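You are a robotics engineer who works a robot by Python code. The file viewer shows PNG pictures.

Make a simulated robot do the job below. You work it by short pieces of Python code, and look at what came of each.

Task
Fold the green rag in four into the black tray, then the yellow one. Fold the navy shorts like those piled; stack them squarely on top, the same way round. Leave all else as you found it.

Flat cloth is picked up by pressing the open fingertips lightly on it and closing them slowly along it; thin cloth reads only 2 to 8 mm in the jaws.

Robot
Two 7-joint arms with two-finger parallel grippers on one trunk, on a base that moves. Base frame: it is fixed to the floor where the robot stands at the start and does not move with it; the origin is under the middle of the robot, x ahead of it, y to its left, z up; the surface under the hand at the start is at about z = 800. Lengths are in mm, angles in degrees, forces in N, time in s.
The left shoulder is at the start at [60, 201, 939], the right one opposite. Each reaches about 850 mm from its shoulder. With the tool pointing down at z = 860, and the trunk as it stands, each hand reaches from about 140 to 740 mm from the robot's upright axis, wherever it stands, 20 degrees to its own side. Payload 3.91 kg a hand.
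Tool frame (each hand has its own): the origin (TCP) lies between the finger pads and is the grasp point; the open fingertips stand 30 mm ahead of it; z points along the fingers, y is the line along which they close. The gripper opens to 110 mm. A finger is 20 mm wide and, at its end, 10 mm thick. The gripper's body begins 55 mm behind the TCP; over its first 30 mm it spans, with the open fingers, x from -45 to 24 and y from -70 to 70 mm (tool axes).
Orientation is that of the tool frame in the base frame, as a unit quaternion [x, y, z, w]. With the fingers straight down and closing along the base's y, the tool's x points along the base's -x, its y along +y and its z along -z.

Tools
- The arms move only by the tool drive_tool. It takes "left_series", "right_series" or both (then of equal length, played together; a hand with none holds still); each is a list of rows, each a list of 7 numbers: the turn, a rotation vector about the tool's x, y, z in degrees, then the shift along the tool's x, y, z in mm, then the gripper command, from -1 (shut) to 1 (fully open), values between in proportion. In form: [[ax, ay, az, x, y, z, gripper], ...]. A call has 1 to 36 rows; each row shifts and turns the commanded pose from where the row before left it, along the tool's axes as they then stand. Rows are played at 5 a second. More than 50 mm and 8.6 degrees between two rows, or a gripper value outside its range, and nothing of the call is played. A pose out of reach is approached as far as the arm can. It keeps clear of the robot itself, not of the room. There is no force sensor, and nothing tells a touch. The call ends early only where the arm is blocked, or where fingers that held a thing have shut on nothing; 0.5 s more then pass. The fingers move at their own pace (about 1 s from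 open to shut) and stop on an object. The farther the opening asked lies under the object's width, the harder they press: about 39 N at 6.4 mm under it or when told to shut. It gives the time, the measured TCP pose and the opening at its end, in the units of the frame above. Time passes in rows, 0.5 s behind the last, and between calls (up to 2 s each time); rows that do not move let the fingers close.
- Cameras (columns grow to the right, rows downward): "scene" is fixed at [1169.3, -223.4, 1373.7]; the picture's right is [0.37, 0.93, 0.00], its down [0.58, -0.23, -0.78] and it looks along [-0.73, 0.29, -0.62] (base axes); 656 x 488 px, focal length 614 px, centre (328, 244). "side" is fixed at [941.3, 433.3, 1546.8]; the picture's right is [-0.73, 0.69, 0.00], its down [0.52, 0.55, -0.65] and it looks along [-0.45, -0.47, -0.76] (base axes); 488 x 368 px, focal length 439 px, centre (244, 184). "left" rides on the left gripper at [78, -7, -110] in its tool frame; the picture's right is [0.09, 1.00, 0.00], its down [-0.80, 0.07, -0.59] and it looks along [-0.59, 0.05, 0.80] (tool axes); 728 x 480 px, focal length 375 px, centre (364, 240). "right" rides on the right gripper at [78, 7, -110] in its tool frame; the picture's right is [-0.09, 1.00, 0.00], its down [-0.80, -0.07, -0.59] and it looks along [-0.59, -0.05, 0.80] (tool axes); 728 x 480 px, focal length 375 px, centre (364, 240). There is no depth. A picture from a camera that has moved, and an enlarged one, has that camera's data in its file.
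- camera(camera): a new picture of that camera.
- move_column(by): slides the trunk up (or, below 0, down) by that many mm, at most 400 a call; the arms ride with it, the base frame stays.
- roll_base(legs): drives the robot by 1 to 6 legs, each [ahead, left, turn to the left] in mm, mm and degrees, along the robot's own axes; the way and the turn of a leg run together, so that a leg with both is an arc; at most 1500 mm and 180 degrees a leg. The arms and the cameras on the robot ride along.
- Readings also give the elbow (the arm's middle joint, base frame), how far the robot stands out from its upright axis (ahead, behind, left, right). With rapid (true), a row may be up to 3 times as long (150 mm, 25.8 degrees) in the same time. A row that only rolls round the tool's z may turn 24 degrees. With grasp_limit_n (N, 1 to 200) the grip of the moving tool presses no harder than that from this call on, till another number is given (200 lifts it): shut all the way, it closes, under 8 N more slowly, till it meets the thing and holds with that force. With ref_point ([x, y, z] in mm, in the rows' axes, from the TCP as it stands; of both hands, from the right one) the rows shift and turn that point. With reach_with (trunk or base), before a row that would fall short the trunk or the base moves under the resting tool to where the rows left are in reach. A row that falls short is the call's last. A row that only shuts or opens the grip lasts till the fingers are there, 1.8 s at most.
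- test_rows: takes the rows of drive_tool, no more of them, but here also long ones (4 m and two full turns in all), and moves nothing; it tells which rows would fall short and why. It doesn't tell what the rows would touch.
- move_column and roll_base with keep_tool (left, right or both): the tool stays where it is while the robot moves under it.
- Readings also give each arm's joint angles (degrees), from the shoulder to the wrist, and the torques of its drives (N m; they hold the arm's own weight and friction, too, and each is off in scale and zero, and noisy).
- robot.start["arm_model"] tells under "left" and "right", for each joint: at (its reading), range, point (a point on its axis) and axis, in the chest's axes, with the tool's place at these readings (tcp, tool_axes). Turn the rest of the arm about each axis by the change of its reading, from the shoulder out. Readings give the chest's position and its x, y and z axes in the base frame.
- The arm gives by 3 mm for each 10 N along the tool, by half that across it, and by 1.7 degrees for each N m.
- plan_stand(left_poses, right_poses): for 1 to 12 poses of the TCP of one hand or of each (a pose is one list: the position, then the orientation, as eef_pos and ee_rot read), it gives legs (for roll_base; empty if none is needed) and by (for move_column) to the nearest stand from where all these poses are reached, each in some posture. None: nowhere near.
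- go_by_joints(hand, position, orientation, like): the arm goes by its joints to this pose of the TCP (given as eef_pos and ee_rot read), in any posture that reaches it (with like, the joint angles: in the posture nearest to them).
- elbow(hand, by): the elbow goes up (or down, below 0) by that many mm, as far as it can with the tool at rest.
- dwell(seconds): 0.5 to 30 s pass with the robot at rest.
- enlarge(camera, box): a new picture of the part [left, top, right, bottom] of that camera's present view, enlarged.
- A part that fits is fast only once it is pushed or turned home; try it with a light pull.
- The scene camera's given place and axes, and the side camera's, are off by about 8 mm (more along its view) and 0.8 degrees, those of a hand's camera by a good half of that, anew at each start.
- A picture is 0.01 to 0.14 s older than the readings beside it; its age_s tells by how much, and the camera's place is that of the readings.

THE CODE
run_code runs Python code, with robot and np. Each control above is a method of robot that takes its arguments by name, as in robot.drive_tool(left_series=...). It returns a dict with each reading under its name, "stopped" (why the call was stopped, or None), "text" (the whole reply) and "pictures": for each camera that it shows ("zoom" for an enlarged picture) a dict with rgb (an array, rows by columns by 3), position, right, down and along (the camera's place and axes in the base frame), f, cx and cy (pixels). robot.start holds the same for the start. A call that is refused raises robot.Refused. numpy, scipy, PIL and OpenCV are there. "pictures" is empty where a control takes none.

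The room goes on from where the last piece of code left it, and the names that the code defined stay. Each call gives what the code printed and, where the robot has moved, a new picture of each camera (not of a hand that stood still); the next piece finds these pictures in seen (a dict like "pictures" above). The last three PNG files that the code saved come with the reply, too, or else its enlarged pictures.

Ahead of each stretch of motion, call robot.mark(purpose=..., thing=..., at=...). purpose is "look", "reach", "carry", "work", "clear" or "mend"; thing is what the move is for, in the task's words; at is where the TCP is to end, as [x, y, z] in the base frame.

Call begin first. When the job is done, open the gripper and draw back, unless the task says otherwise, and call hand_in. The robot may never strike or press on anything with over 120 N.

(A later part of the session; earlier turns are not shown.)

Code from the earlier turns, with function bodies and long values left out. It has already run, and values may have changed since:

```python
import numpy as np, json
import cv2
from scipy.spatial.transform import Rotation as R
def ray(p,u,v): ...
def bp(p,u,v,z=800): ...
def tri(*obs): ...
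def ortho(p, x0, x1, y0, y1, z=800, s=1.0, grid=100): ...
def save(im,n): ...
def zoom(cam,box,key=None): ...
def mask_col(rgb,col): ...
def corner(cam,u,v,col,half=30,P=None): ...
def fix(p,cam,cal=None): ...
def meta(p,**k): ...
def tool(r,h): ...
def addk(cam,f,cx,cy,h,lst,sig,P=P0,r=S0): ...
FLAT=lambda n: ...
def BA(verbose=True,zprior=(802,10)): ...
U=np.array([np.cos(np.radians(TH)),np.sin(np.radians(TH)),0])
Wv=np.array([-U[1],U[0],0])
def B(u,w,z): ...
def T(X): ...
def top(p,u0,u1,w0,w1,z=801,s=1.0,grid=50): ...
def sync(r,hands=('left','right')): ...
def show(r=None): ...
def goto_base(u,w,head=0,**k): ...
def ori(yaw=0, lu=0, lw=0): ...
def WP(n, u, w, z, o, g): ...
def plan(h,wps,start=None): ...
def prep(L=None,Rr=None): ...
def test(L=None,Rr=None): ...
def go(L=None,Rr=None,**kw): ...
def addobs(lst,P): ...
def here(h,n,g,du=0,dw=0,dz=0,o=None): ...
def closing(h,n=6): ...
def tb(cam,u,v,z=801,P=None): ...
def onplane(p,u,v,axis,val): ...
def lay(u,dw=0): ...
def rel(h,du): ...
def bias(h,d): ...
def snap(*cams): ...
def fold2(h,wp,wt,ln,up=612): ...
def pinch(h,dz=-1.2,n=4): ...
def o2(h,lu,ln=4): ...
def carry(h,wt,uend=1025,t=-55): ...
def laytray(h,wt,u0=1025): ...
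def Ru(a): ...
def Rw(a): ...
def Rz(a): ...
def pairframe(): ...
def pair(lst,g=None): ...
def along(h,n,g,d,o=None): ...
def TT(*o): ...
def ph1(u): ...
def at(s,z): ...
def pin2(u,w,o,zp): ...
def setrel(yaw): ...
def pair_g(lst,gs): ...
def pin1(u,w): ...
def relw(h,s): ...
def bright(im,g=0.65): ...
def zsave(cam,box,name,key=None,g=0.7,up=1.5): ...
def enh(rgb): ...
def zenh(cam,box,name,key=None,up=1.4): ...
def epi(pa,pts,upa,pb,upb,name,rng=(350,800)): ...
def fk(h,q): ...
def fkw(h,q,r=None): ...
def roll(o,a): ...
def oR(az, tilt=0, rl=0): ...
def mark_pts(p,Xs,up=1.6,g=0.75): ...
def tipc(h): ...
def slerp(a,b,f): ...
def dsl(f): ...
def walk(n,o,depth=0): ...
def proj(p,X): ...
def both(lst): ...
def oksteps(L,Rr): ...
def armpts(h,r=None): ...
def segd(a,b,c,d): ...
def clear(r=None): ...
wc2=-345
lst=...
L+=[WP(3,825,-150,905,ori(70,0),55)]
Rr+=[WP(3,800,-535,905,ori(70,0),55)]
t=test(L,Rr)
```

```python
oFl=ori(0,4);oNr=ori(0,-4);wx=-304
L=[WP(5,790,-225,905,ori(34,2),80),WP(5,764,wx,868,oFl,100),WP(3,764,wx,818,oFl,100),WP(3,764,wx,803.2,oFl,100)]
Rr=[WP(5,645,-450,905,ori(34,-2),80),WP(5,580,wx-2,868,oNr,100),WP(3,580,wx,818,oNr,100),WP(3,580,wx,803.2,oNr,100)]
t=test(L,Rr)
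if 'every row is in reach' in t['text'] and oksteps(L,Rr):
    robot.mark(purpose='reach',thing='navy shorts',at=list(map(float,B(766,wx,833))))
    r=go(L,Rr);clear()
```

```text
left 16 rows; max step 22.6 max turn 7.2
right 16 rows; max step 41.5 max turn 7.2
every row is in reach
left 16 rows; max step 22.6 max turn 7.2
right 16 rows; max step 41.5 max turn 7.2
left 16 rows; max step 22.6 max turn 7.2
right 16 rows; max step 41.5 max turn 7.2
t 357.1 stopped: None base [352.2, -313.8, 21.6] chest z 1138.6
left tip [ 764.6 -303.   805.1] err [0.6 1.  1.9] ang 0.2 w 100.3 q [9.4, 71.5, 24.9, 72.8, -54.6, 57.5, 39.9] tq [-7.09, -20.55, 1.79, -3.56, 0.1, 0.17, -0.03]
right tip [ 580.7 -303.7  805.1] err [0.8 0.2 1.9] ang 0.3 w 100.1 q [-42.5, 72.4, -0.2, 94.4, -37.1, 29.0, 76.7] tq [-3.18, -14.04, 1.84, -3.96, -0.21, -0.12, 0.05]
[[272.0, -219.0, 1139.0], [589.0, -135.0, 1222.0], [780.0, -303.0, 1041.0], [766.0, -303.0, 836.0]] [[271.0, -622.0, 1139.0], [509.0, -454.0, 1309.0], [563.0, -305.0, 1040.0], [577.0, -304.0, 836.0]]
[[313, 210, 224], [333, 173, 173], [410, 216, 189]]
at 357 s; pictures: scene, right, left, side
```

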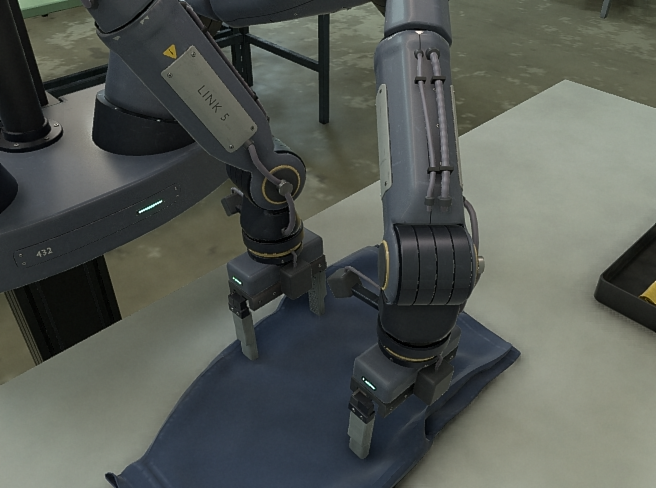

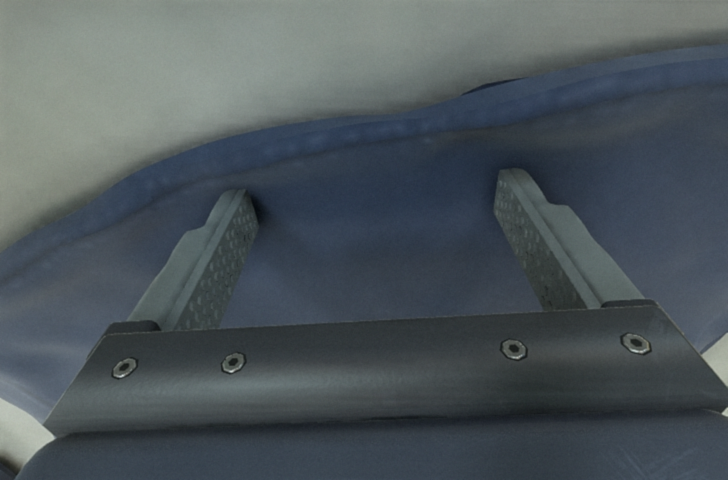

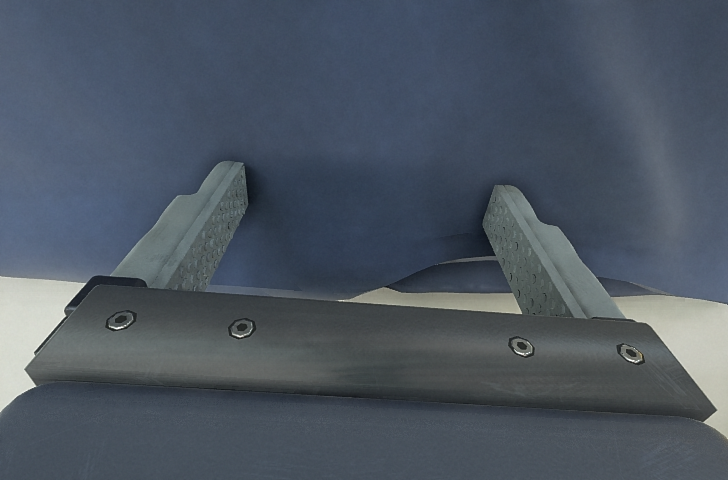

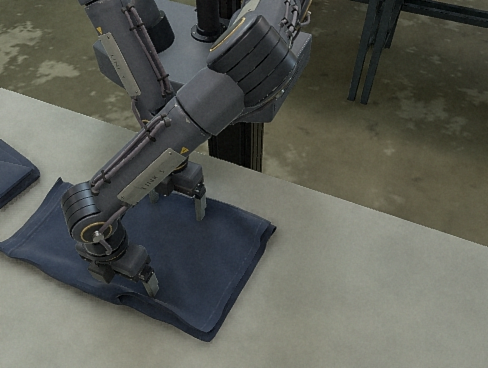

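```python
L=[WP(1,764,wx,802,oFl,99),WP(8,764,wx,802,oFl,18),WP(1,764,wx,802.5,oFl,0),WP(2,764,wx,803.5,oFl,0),WP(3,764,wx,842,oFl,0)]
Rr=[WP(1,580,wx,802,oNr,99),WP(8,580,wx,802,oNr,18),WP(1,580,wx,802.5,oNr,0),WP(2,580,wx,803.5,oNr,0),WP(3,580,wx,842,oNr,0)]
robot.mark(purpose='work',thing='navy shorts',at=list(map(float,B(766,wx,872))))
r=go(L,Rr)
zenh('right',[230,0,510,260],'a.png','p4r',up=1.6);zenh('scene',[300,360,500,488],'b.png','p4s',up=1.6)
```

```text
left 15 rows; max step 18.8 max turn 0.0
right 15 rows; max step 18.8 max turn 0.0
t 367.8 stopped: None base [352.2, -313.8, 21.6] chest z 1138.0
left tip [ 763.7 -303.5  842.6] err [-0.2  0.3  0.6] ang 0.4 w 10.8 q [8.9, 67.2, 26.9, 74.8, -53.5, 61.1, 40.1] tq [-7.68, -22.69, 2.92, -4.44, 0.18, 0.21, -0.07]
right tip [ 580.5 -303.4  842. ] err [ 0.6  0.6 -0. ] ang 0.3 w 8.0 q [-42.7, 67.1, 1.4, 95.9, -35.3, 33.3, 75.2] tq [-3.41, -14.99, 2.33, -4.75, -0.15, 0.06, 0.03]
at 368 s; pictures: scene, right, left, side, a.png, b.png
```

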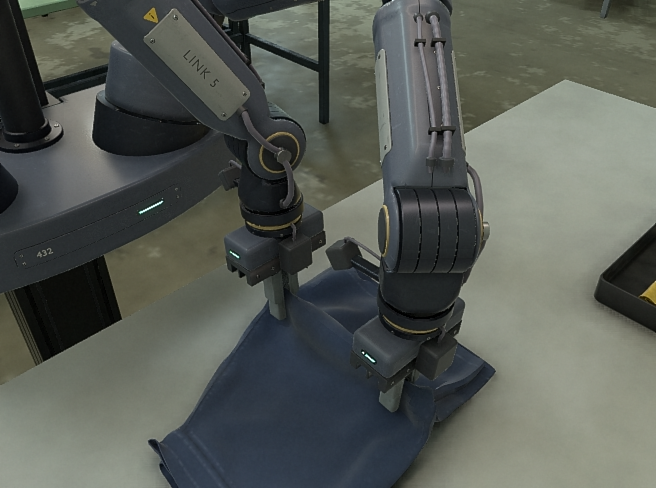

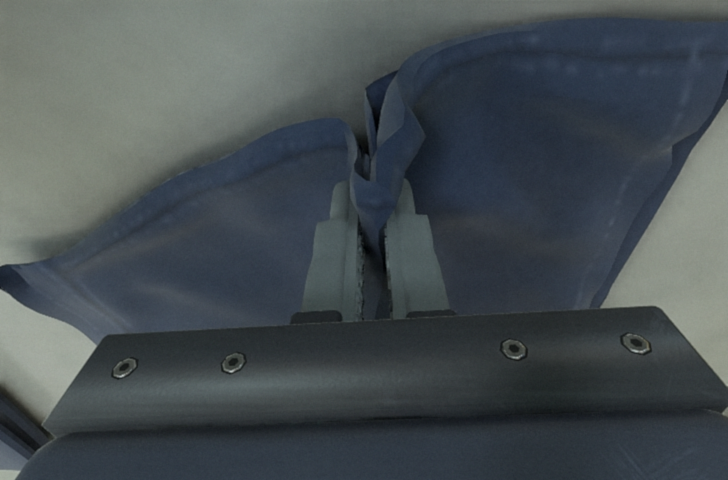

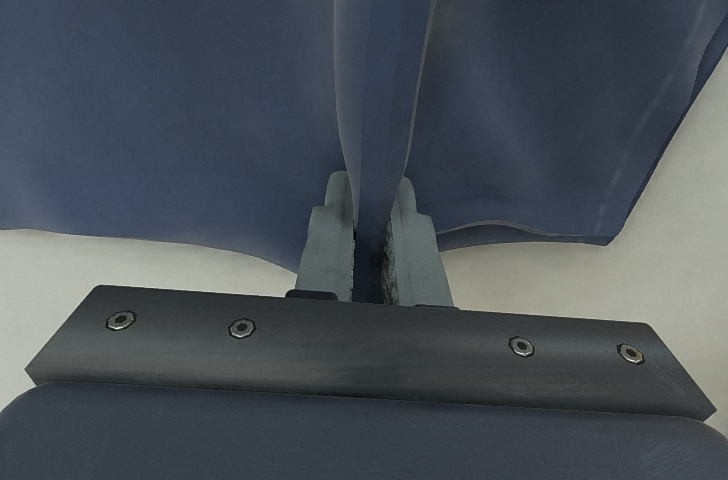

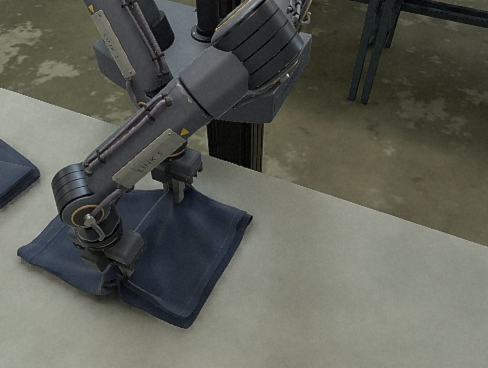

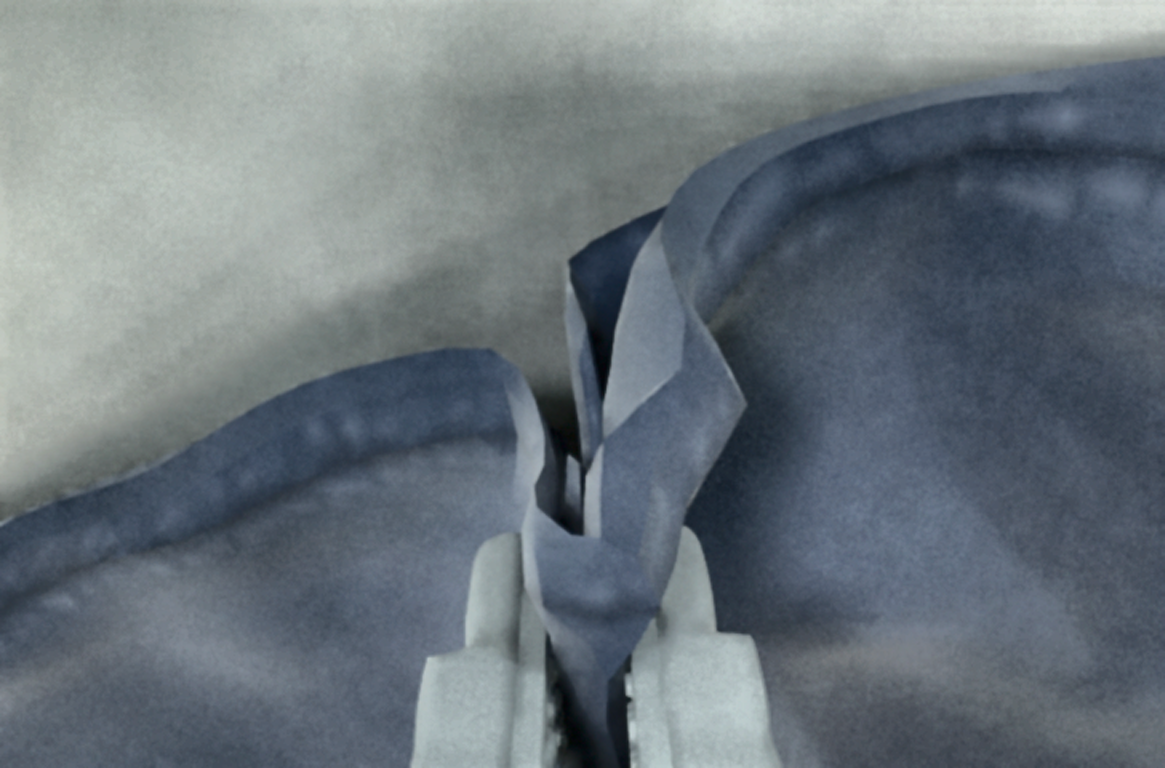

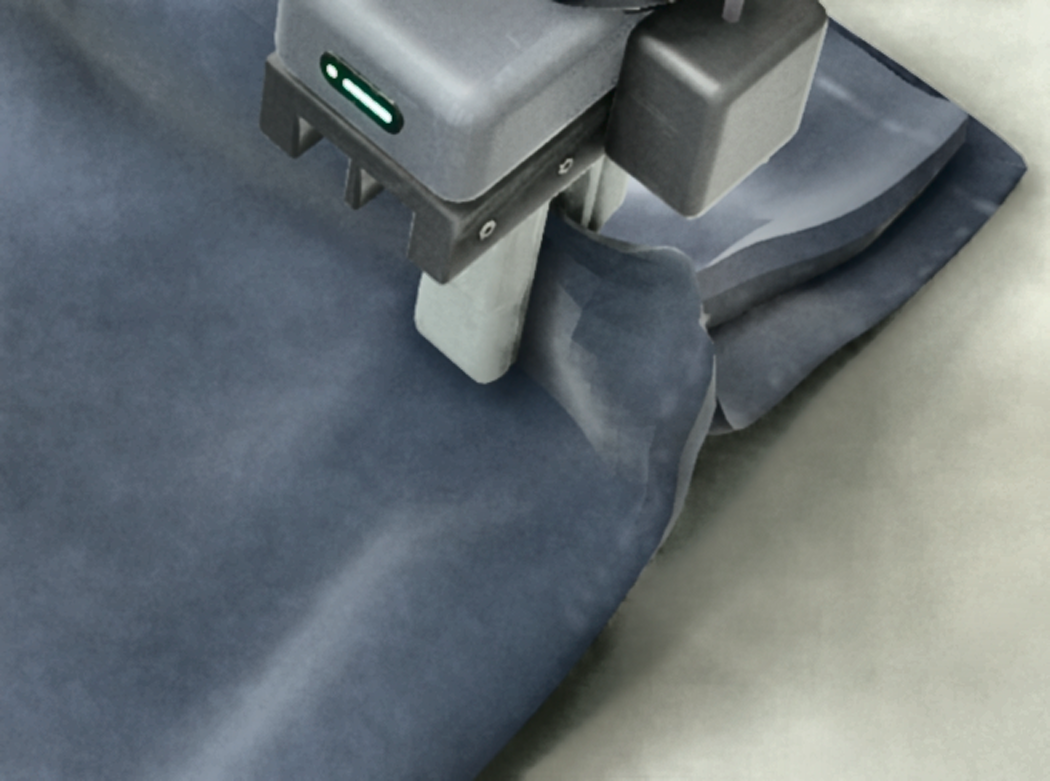

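```python
c=setrel(0);print(c)
L,Rr=pair([(3,(674,-308,910),Rz(2)),(4,(700,-335,1010),Rz(12)),(4,(745,-378,1078),Rz(24)),(3,(767,-398,1092),Rz(28.3))])
t=test(L,Rr)
if 'every row is in reach' in t['text'] and oksteps(L,Rr):
    robot.mark(purpose='carry',thing='navy shorts',at=list(map(float,B(811,-990,1120))))
    r=go(L,Rr);clear()
    P37=snap('scene','side','left','right')
```

```text
[ 672. -304.  842.]
left 14 rows; max step 27.3 max turn 3.0
right 14 rows; max step 29.7 max turn 3.0
every row is in reach
left 14 rows; max step 27.3 max turn 3.0
right 14 rows; max step 29.7 max turn 3.0
left 14 rows; max step 27.3 max turn 3.0
right 14 rows; max step 29.7 max turn 3.0
t 371.3 stopped: None base [352.2, -313.8, 21.6] chest z 1137.9
left tip [ 848.4 -354.5 1091.5] err [ 0.4 -0.4 -0.5] ang 0.4 w 9.7 q [-11.1, 65.5, 27.5, 28.2, -40.7, 99.5, 51.7] tq [-7.98, -27.1, 1.03, -5.86, 0.1, -0.13, 0.02]
right tip [ 686.6 -442.7 1091.4] err [ 0.7 -1.2 -0.6] ang 0.4 w 8.0 q [-18.4, 35.3, 16.8, 86.6, -28.7, 69.1, 16.7] tq [-3.81, -13.05, 3.13, -6.58, -0.24, 0.01, 0.02]
[[273.0, -220.0, 1138.0], [575.0, -229.0, 1290.0], [860.0, -349.0, 1328.0], [849.0, -354.0, 1123.0]] [[272.0, -623.0, 1138.0], [457.0, -660.0, 1418.0], [671.0, -452.0, 1327.0], [683.0, -444.0, 1123.0]]
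[[403, 245, 242], [456, 169, 167], [517, 215, 188]]
at 372 s; pictures: scene, right, left, side
```

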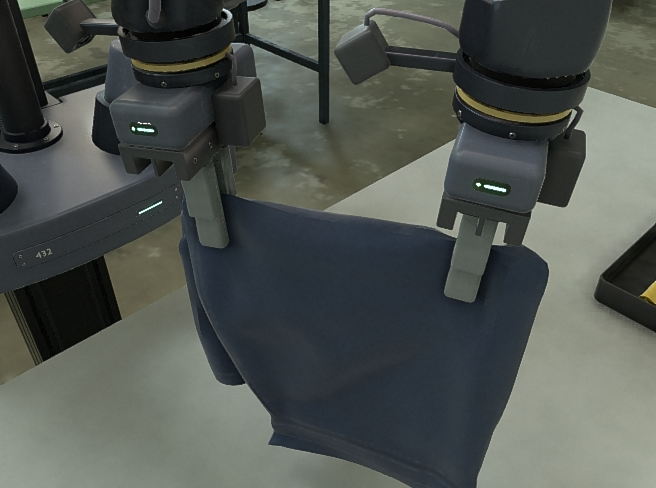

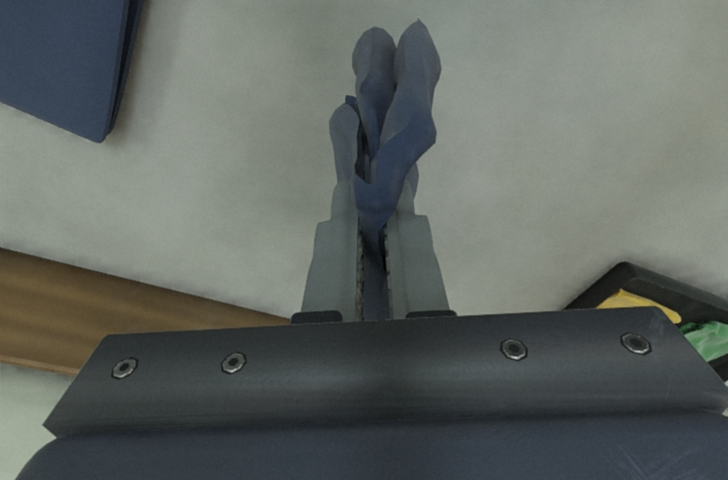

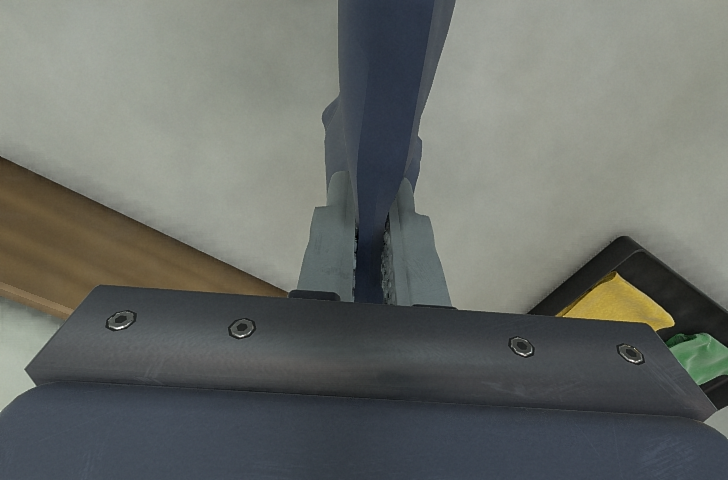

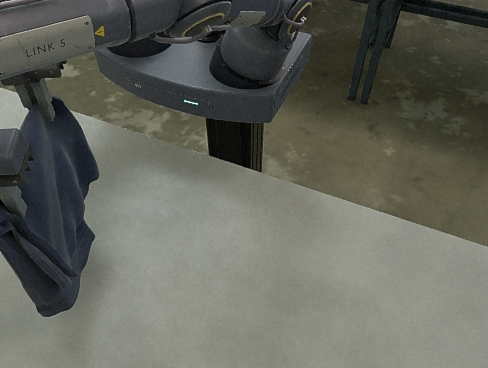

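```python
c0,Q0=pairframe();e=T(Q0@U);n=T(Q0@Wv);print(c0,e,n)
s_=fix(P37['scene'],'scene')
def onsheet(p,u,v,off=-6):
    o,d=ray(p,u,v);o=T(o);d=T(d);k=((c0+off*n-o)@n)/(d@n);X=o+k*d
    return np.round([(X-c0)@e,X[2]-c0[2]],1)
for nm,u,v in [('C top',548,268),('C mid',510,385),('C low',476,486),('waist S',270,444),('waist mid',380,470),('S top',183,190),('top near',232,195),('top far',450,235),('hem S',222,384)]:
    print(nm,onsheet(s_,u,v,6 if nm=='hem S' else -6))
r=goto_base(250,-680,-35);show()
print(pairframe()[0],np.degrees(R.from_matrix(pairframe()[1]).as_rotvec()))
```

```text
[ 767. -398. 1092.] [ 8.80477354e-01  4.74088209e-01 -1.54483935e-17] [-4.74088209e-01  8.80477354e-01  8.35011870e-18]
C top [141.3  34.9]
C mid [138.8 -80.8]
C low [ 134.7 -222.3]
waist S [ -65.7 -252.2]
waist mid [  47.4 -241.3]
S top [-116.6   40.3]
top near [-77.   44.3]
top far [77.8 45.8]
hem S [-117.9 -193.3]
base uw [ 248.5 -682.4    0. ] -35.1
t 376.3 stopped: None base [483.2, -542.2, -13.4] chest z 1137.9
left tip [ 811.  -989.5 1091.8] err [0. 0. 0.] ang 0.0 w 9.3 q [-10.9, 65.5, 27.6, 28.3, -40.5, 99.4, 51.7] tq [-8.43, -26.3, 0.76, -6.42, -0.01, -0.03, -0.04]
right tip [ 627.7 -969.5 1091.8] err [0. 0. 0.] ang 0.0 w 8.0 q [-18.4, 35.3, 16.8, 86.6, -28.7, 69.1, 16.5] tq [-3.78, -12.39, 3.31, -6.97, -0.1, 0.13, 0.09]
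[ 719.57209256 -979.43396846 1091.64941944] [ 0.08881347 -0.04968448 -6.28570439]
at 376 s; pictures: scene, right, left, side
```

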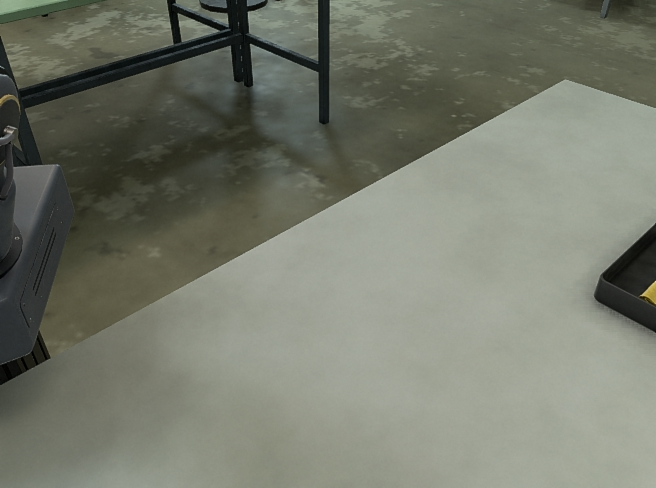

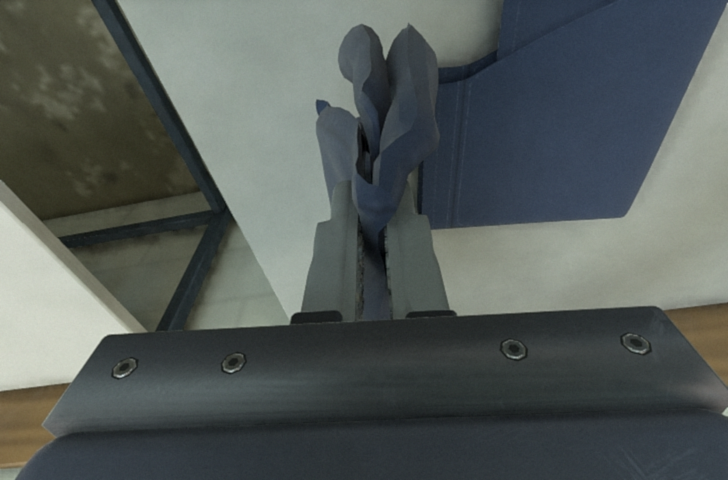

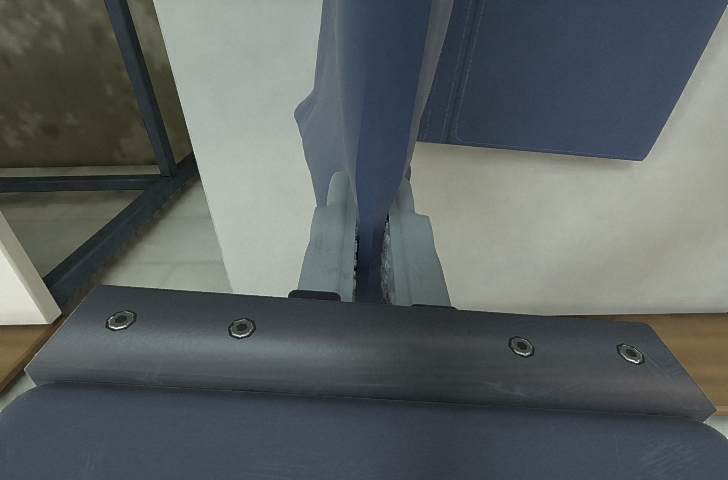

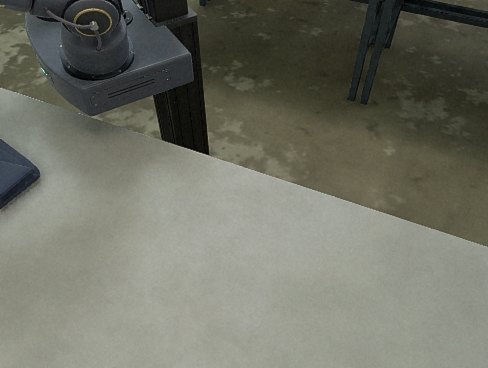

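```python
P38=snap('left','right')
pl=fix(P38['left'],'left');pr=fix(P38['right'],'right')
zl=fix(zenh('left',[400,40,728,220],'a.png','p5l',up=1.6),'left');zr=fix(zenh('right',[400,0,728,260],'b.png','p5r',up=1.6),'right')
TT((pl,642,160),(pr,625,216))
for z in (826,):
    print(onplane(pl,642,160,2,z),onplane(pl,420,141,2,z),onplane(pl,725,5,2,z),'|',onplane(pr,625,216,2,z),onplane(pr,432,228,2,z),onplane(pr,441,82,2,z),onplane(pr,724,14,2,z))
save(np.hstack([P38['right']['rgb'][:260,280:480],seen['right']['rgb'][:260,280:480],P37['right']['rgb'][:260,280:480]]),'c.png')
```

```text
[ 898.5 -676.   826.5] [[0.9, 0.2], [-0.8, -0.2]]
[ 898.5 -676.7  826. ] [ 872.  -929.8  826. ] [ 749.8 -655.9  826. ] | [ 899.6 -674.5  826. ] [ 869.2 -926.   826. ] [ 679.4 -901.6  826. ] [ 669.9 -642.6  826. ]
at 380 s; pictures: a.png, b.png, c.png
```

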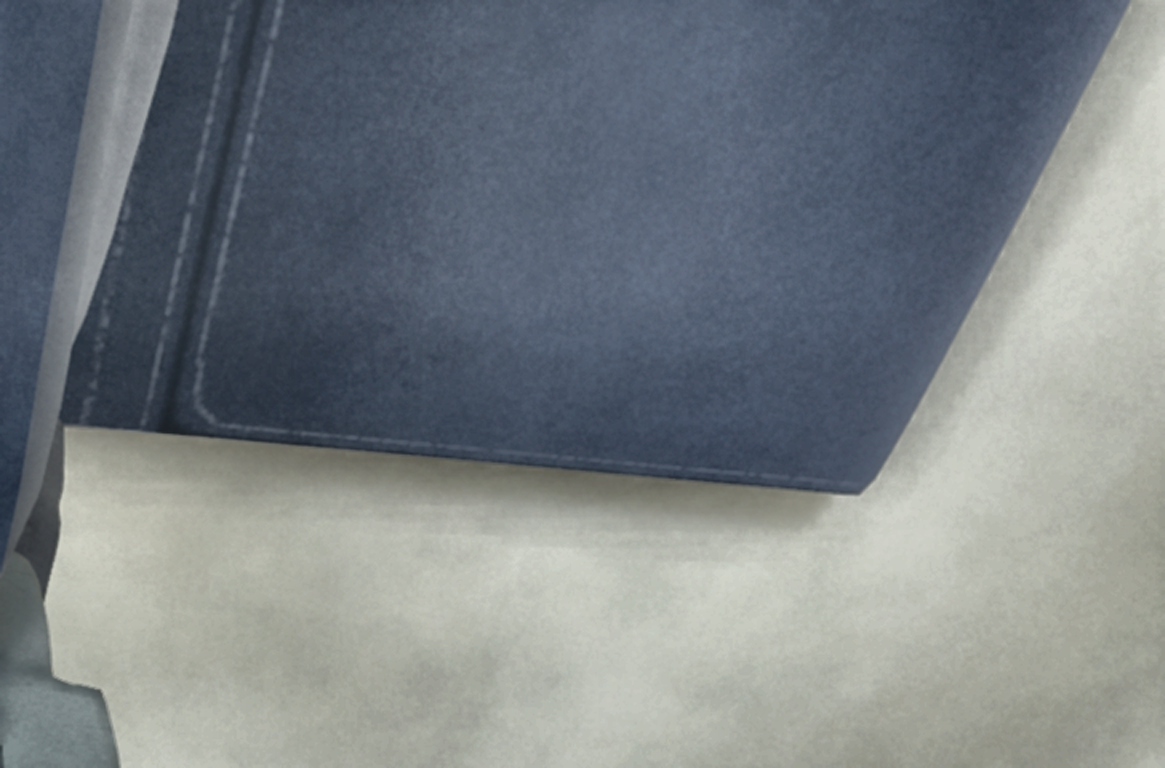

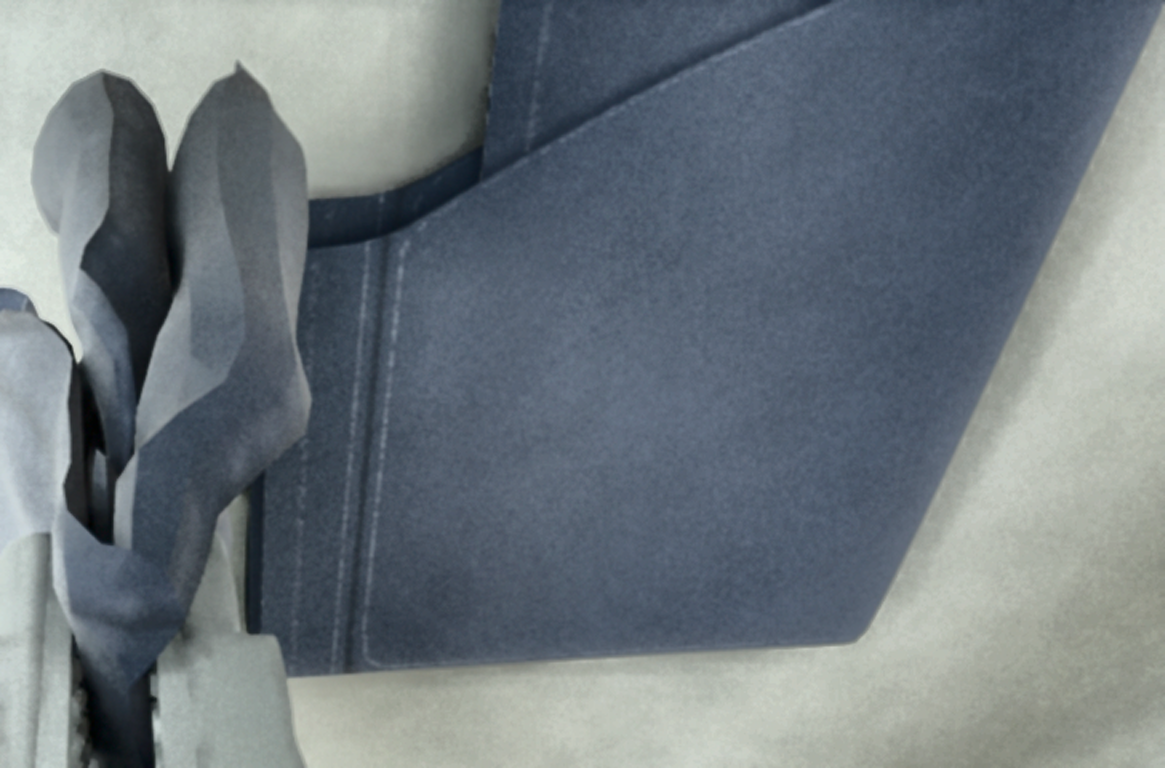

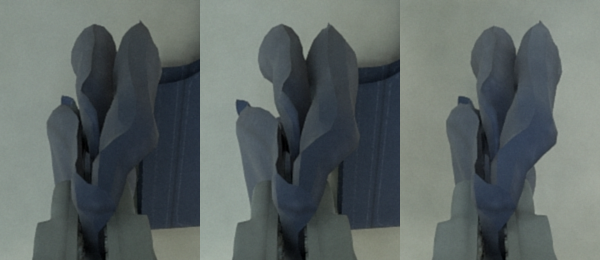

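```python
yw=-6.8;eP=T(Rz(yw)@U);nP=T(Rz(yw)@Wv)
cF=np.array([899,-675.5,0])-145*eP-43*nP;print(cF)
def PP(n,s,z,lean): 
    c=cF+s*nP;return (n,(c[0],c[1],z),Rz(yw)@Ru(-lean))
lst=[PP(2,-264,1063,5),PP(3,-190,989,12),PP(4,-105,914,19),PP(3,-36,860,24),PP(3,0,839,26)]
L,Rr=pair(lst)
t=test(L,Rr)
if 'every row is in reach' in t['text'] and oksteps(L,Rr):
    robot.mark(purpose='carry',thing='navy shorts',at=list(map(float,B(845,-699,866))))
    r=go(L,Rr);clear()
```

```text
[ 749.92863069 -701.02894144    0.        ]
left 15 rows; max step 39.8 max turn 2.5
right 15 rows; max step 39.8 max turn 2.6
every row is in reach
left 15 rows; max step 39.8 max turn 2.5
right 15 rows; max step 39.8 max turn 2.6
left 15 rows; max step 39.8 max turn 2.5
right 15 rows; max step 39.8 max turn 2.6
t 383.1 stopped: None base [483.2, -542.3, -13.4] chest z 1138.7
left tip [ 841.6 -713.   842.1] err [ 0.2 -0.6  2.9] ang 1.0 w 9.1 q [54.1, 56.1, 38.8, 88.6, -33.7, 42.0, 19.4] tq [-1.42, -20.09, -0.13, -3.3, -0.88, 0.61, 0.01]
right tip [ 659.3 -691.2  842.8] err [ 0.8 -0.5  3.6] ang 1.0 w 8.7 q [-60.4, 88.6, 7.6, 60.3, -43.2, 71.5, 59.8] tq [-3.49, -14.09, 4.11, -5.05, 0.88, -1.56, 0.11]
[[415.0, -549.0, 1139.0], [709.0, -415.0, 1238.0], [868.0, -609.0, 1053.0], [844.0, -700.0, 870.0]] [[184.0, -879.0, 1139.0], [477.0, -751.0, 1248.0], [654.0, -583.0, 1053.0], [657.0, -677.0, 871.0]]
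[[237, 166, 192], [399, 176, 176], [460, 216, 188]]
at 383 s; pictures: scene, right, left, side
```

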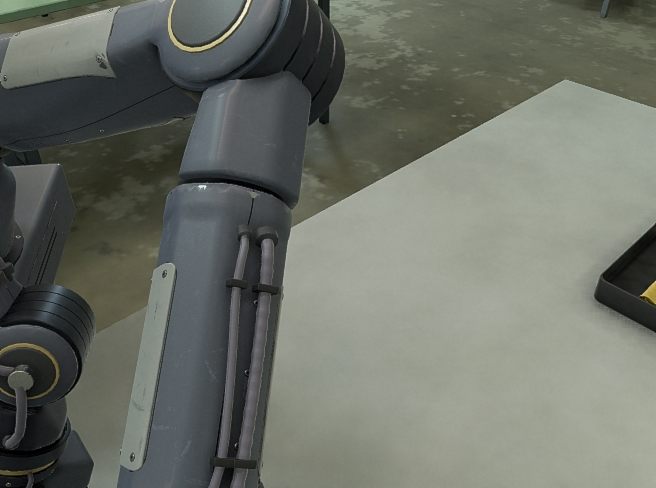

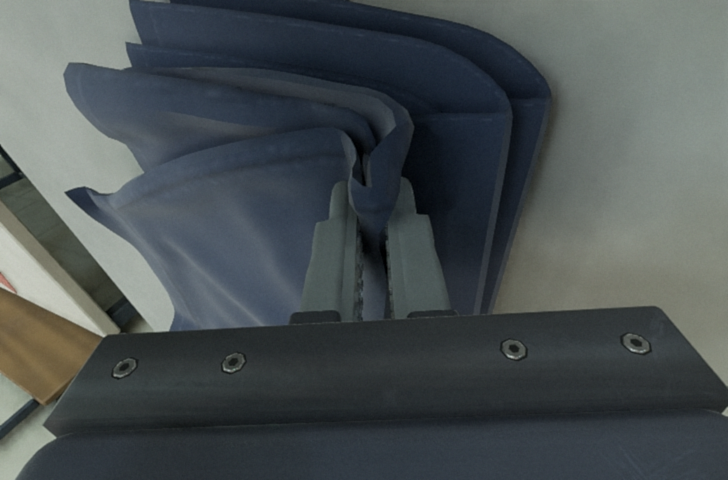

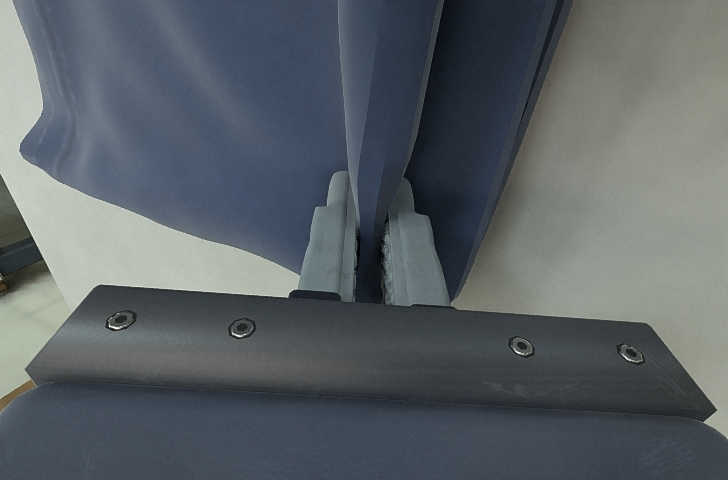

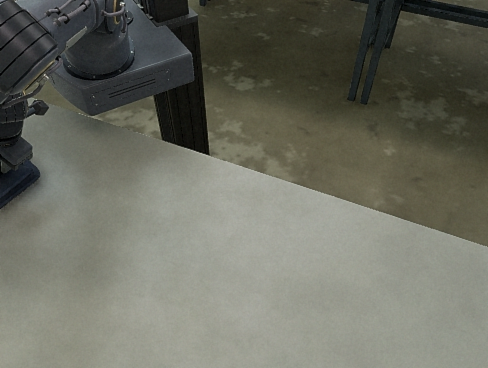

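```python
P39=snap('left','right','side')
pl=fix(P39['left'],'left');pr=fix(P39['right'],'right')
PILE=np.array([(628,-640),(899,-675.5),(869,-942),(679,-917),(684,-875),(650,-770),(633,-700)],float)
LEG=np.array([(628,-640),(600,-690),(591,-837),(660,-846)],float)
def topo(p,z,u0=540,u1=940,w0=-1000,w1=-580,s=2.0):
    im=enh(bright(top(p,u0,u1,w0,w1,z,s,50),0.7)).copy()
    for poly,cl in((PILE,True),(LEG,False)):
        cv2.polylines(im,[np.array([[(w1-w)*s,(u1-u)*s] for u,w in poly],np.int32)],cl,(255,255,0),1)
    return im
save(topo(pl,833),'a.png');save(topo(pr,833),'b.png')
zenh('right',[30,0,440,330],'c.png','p6r',up=1.7)
```

```text
at 383 s; pictures: a.png, b.png, c.png
```

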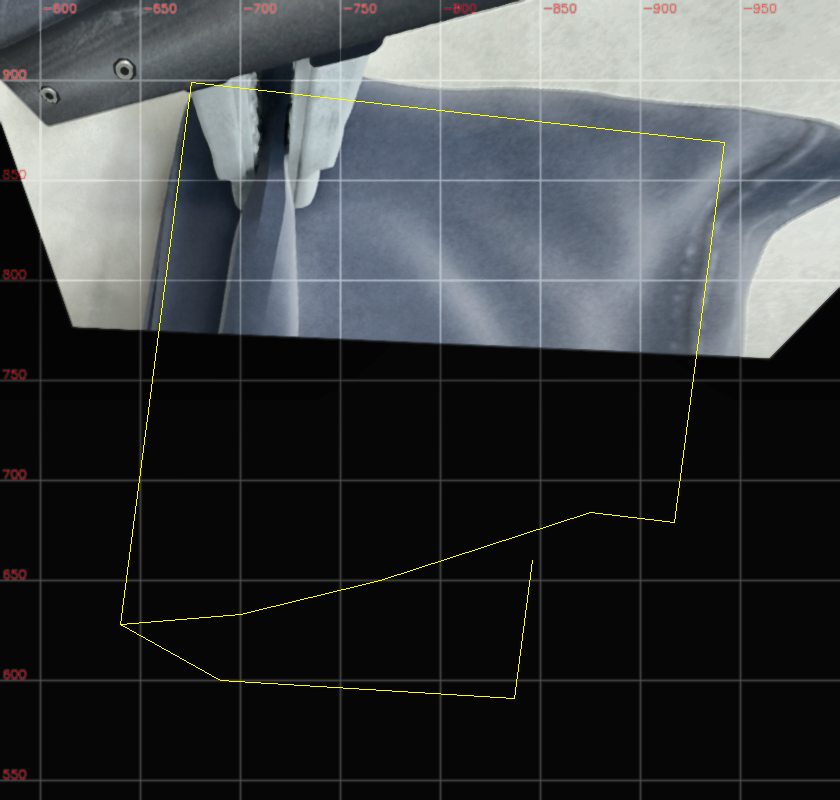

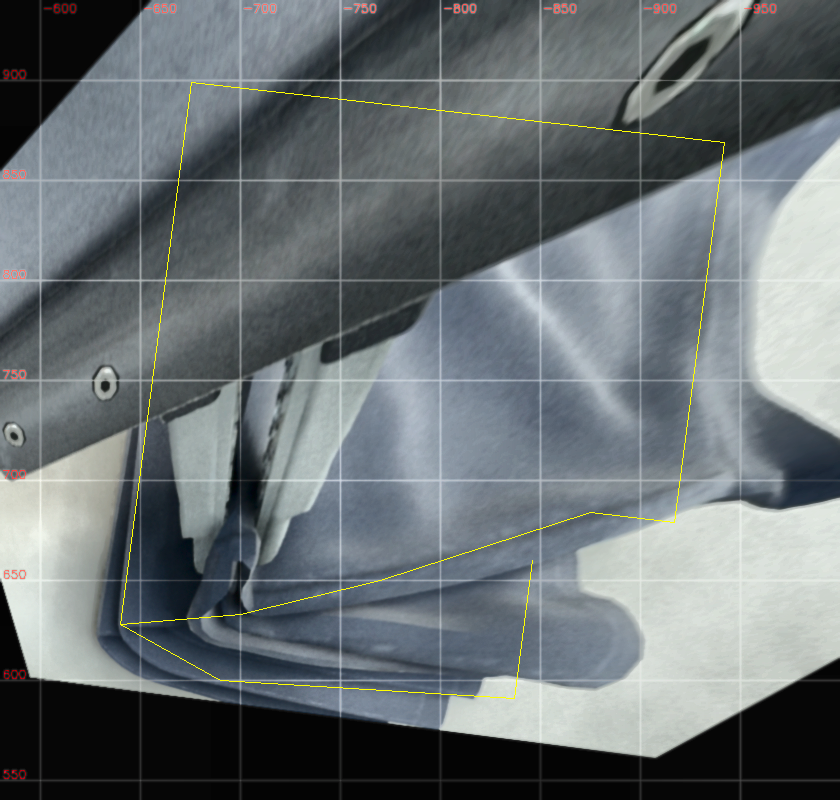

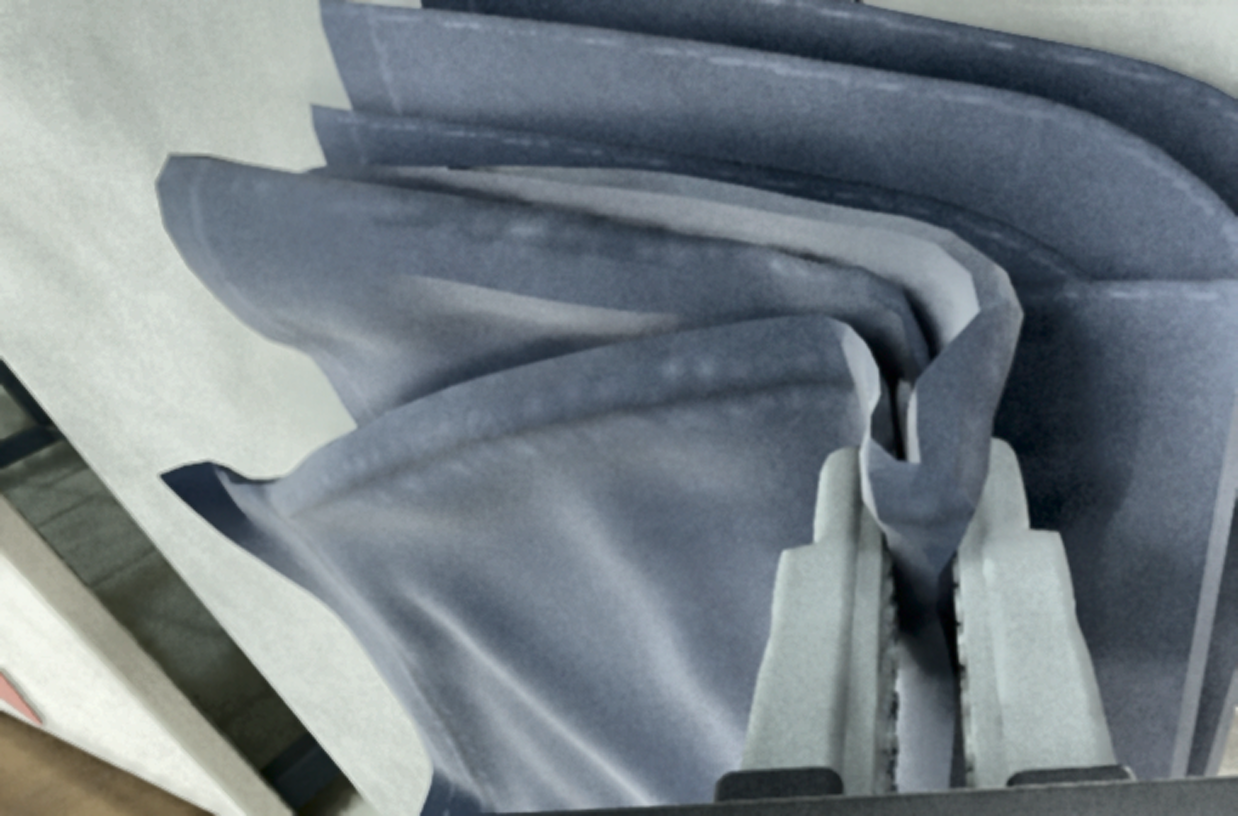

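```python
zl=fix(zenh('left',[0,0,200,220],'a.png','p7l',up=1.7),'left');zr=fix(zenh('right',[50,160,260,340],'b.png','p7r',up=1.7),'right')
epi(zr,[(150,120),(470,470),(560,760),(545,790)],1.7,zl,1.7,'c.png',(150,520))
```

```text
at 383 s; pictures: a.png, b.png, c.png
```

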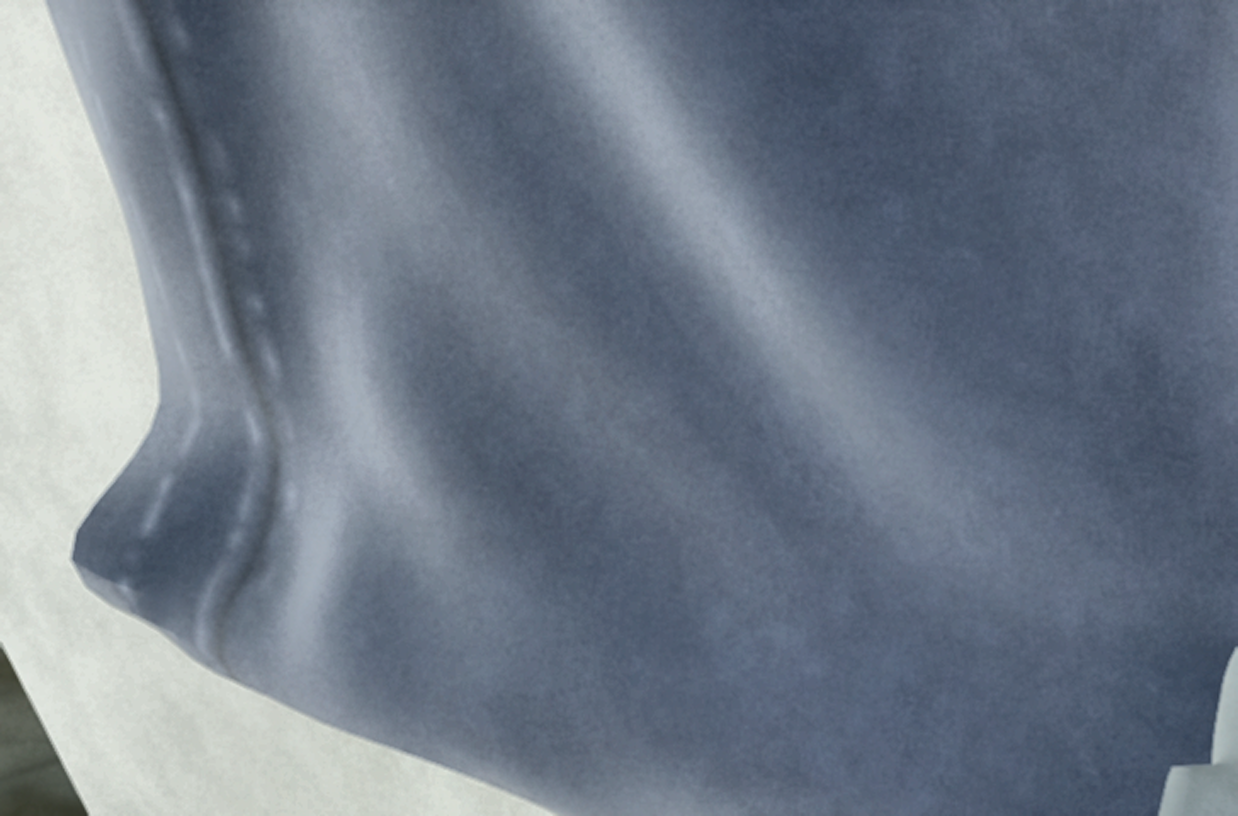

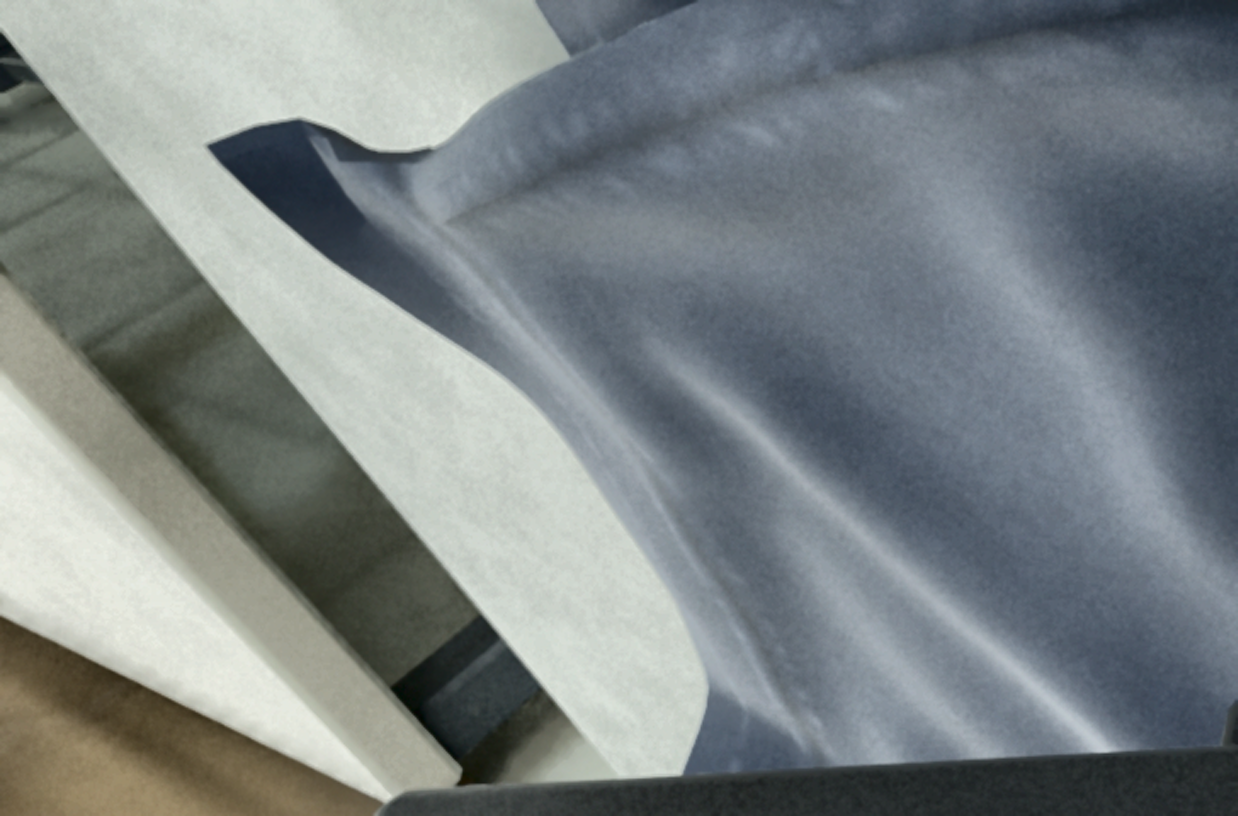

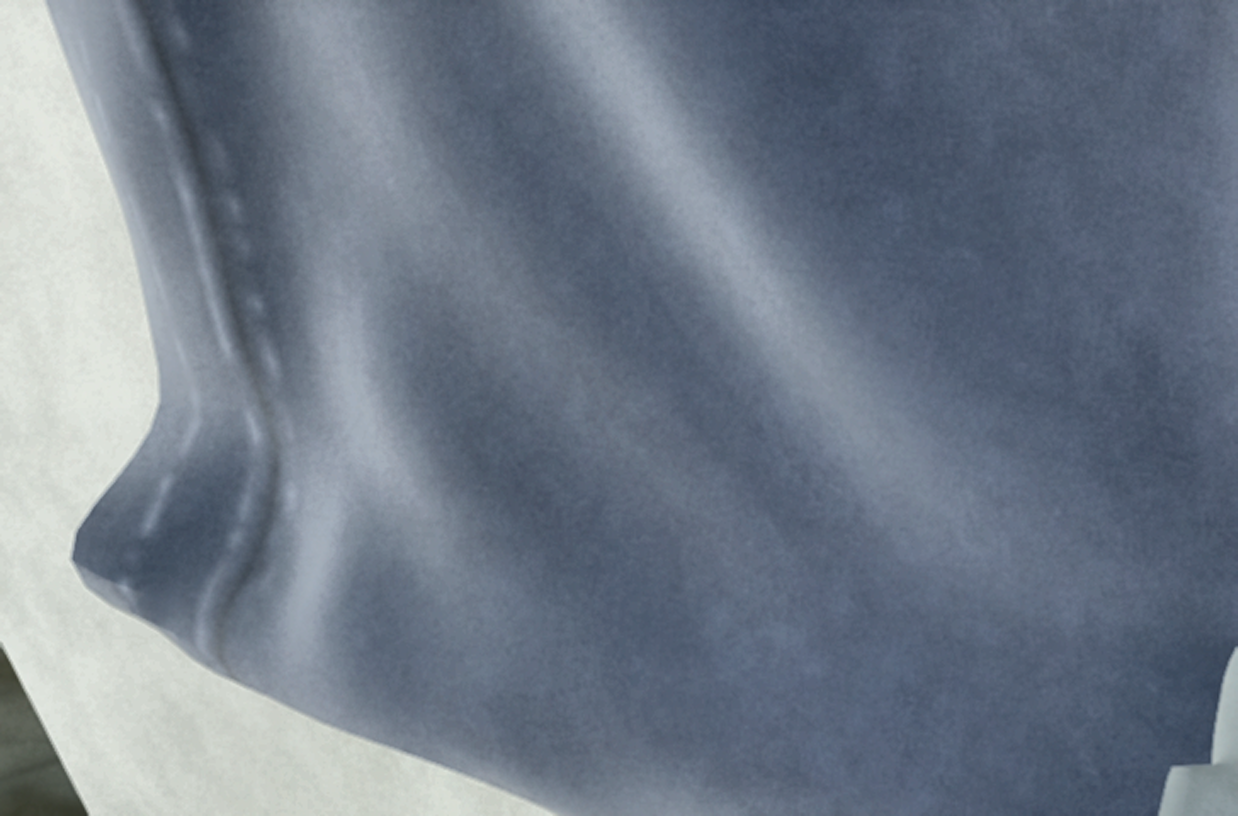

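```python
TT((zr,708/1.7,690/1.7),(zl,160/1.7,400/1.7))
TT((zr,810/1.7,735/1.7),(zl,268/1.7,430/1.7))
# waist edge curve: intersect the two silhouettes
def curve_match(pa,A,pb,Bs):
    Bs=np.array(Bs,float);tt=np.linspace(0,len(Bs)-1,200);Bi=np.stack([np.interp(tt,np.arange(len(Bs)),Bs[:,k]) for k in(0,1)],1)
    for a in A:
        best=min(((np.abs(np.array(tri((pa,*a),(pb,*b))[1])).sum(),tuple(b)) for b in Bi))
        X,e=tri((pa,*a),(pb,*best[1]));print(np.round(a,0),T(X).round(1),round(best[0],1))
curve_match(zr,np.array([(560,435),(620,520),(670,600),(700,660),(695,745)])/1.7,zl,np.array([(47,0),(90,105),(128,215),(150,310),(160,400),(130,460),(85,520),(73,558)])/1.7)
for z in (835,845,855,865):
    print(z,'Ccorner',onplane(zl,73/1.7,558/1.7,2,z),'Scorner',onplane(zr,207/1.7,146/1.7,2,z),'hemS',onplane(pr,66,72,2,z),'hem',onplane(pr,143,168,2,z))
print('pile hem corner',onplane(pr,126,43,2,820))
```

```text
[ 820.5 -943.8  843.2] [[0.7, -0.3], [-1.1, -0.0]]
[ 823.2 -912.2  843.5] [[-0.1, 0.0], [0.1, 0.0]]
[329. 256.] [  854.8 -1137.1   766.7] 0.0
[365. 306.] [ 763.7 -926.   844.2] 0.0
[394. 353.] [ 820.2 -978.8  826.2] 0.0
[412. 388.] [ 777.1 -893.9  858.8] 0.0
[409. 438.] [ 830.9 -946.7  851.3] 0.0
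835 Ccorner [  858.9 -1024.5   835. ] Scorner [  693.8 -1010.2   835. ] hemS [ 599.7 -882.5  835. ] hem [ 660.1 -863.   835. ]
845 Ccorner [ 853.4 -997.1  845. ] Scorner [ 684.3 -978.   845. ] hemS [ 597.9 -860.8  845. ] hem [ 653.3 -842.9  845. ]
855 Ccorner [ 847.8 -969.7  855. ] Scorner [ 674.8 -945.8  855. ] hemS [ 596.1 -839.   855. ] hem [ 646.6 -822.8  855. ]
865 Ccorner [ 842.2 -942.3  865. ] Scorner [ 665.2 -913.5  865. ] hemS [ 594.3 -817.3  865. ] hem [ 639.8 -802.7  865. ]
pile hem corner [ 592.1 -837.7  820. ]
at 383 s; pictures: none, as the robot has not moved
```

```python
lst=[PP(2,2,846,23),PP(2,22,845,12),PP(2,45,843.5,5),PP(2,66,843.5,2),PP(2,74,880,0),PP(3,60,960,0)]
L,Rr=pair_g(lst,[30,32,32,32,34,40])
t=test(L,Rr)
if 'every row is in reach' in t['text'] and oksteps(L,Rr):
    robot.mark(purpose='clear',thing='navy shorts',at=list(map(float,B(850,-652,990))))
    r=go(L,Rr);clear()
    P40=snap('left','right','side')
    pl=fix(P40['left'],'left');pr=fix(P40['right'],'right')
    save(topo(pl,843),'a.png');save(topo(pr,843),'b.png')
```

```text
left 13 rows; max step 31.1 max turn 5.5
right 13 rows; max step 31.1 max turn 5.5
every row is in reach
left 13 rows; max step 31.1 max turn 5.5
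right 13 rows; max step 31.1 max turn 5.5
left 13 rows; max step 31.1 max turn 5.5
right 13 rows; max step 31.1 max turn 5.5
t 387.2 stopped: None base [483.2, -542.1, -13.3] chest z 1137.7
left tip [ 849.  -650.4  959.7] err [ 0.6  2.  -0.3] ang 0.2 w 40.9 q [37.5, 36.2, 28.1, 89.3, -39.6, 62.9, 34.4] tq [-5.59, -20.1, 2.1, -5.11, 0.13, 0.1, 0.0]
right tip [ 665.4 -629.5  960.1] err [-0.3  1.   0.1] ang 0.1 w 40.5 q [-51.5, 69.7, 20.5, 71.1, -35.7, 61.3, 55.7] tq [-2.57, -17.52, 3.06, -6.04, -0.26, -0.05, 0.07]
[[416.0, -548.0, 1138.0], [665.0, -469.0, 1352.0], [863.0, -651.0, 1195.0], [850.0, -650.0, 991.0]] [[185.0, -878.0, 1138.0], [457.0, -833.0, 1333.0], [647.0, -627.0, 1195.0], [662.0, -629.0, 991.0]]
[[331, 166, 166], [410, 156, 156], [466, 217, 189]]
at 387 s; pictures: scene, right, left, side, a.png, b.png
```

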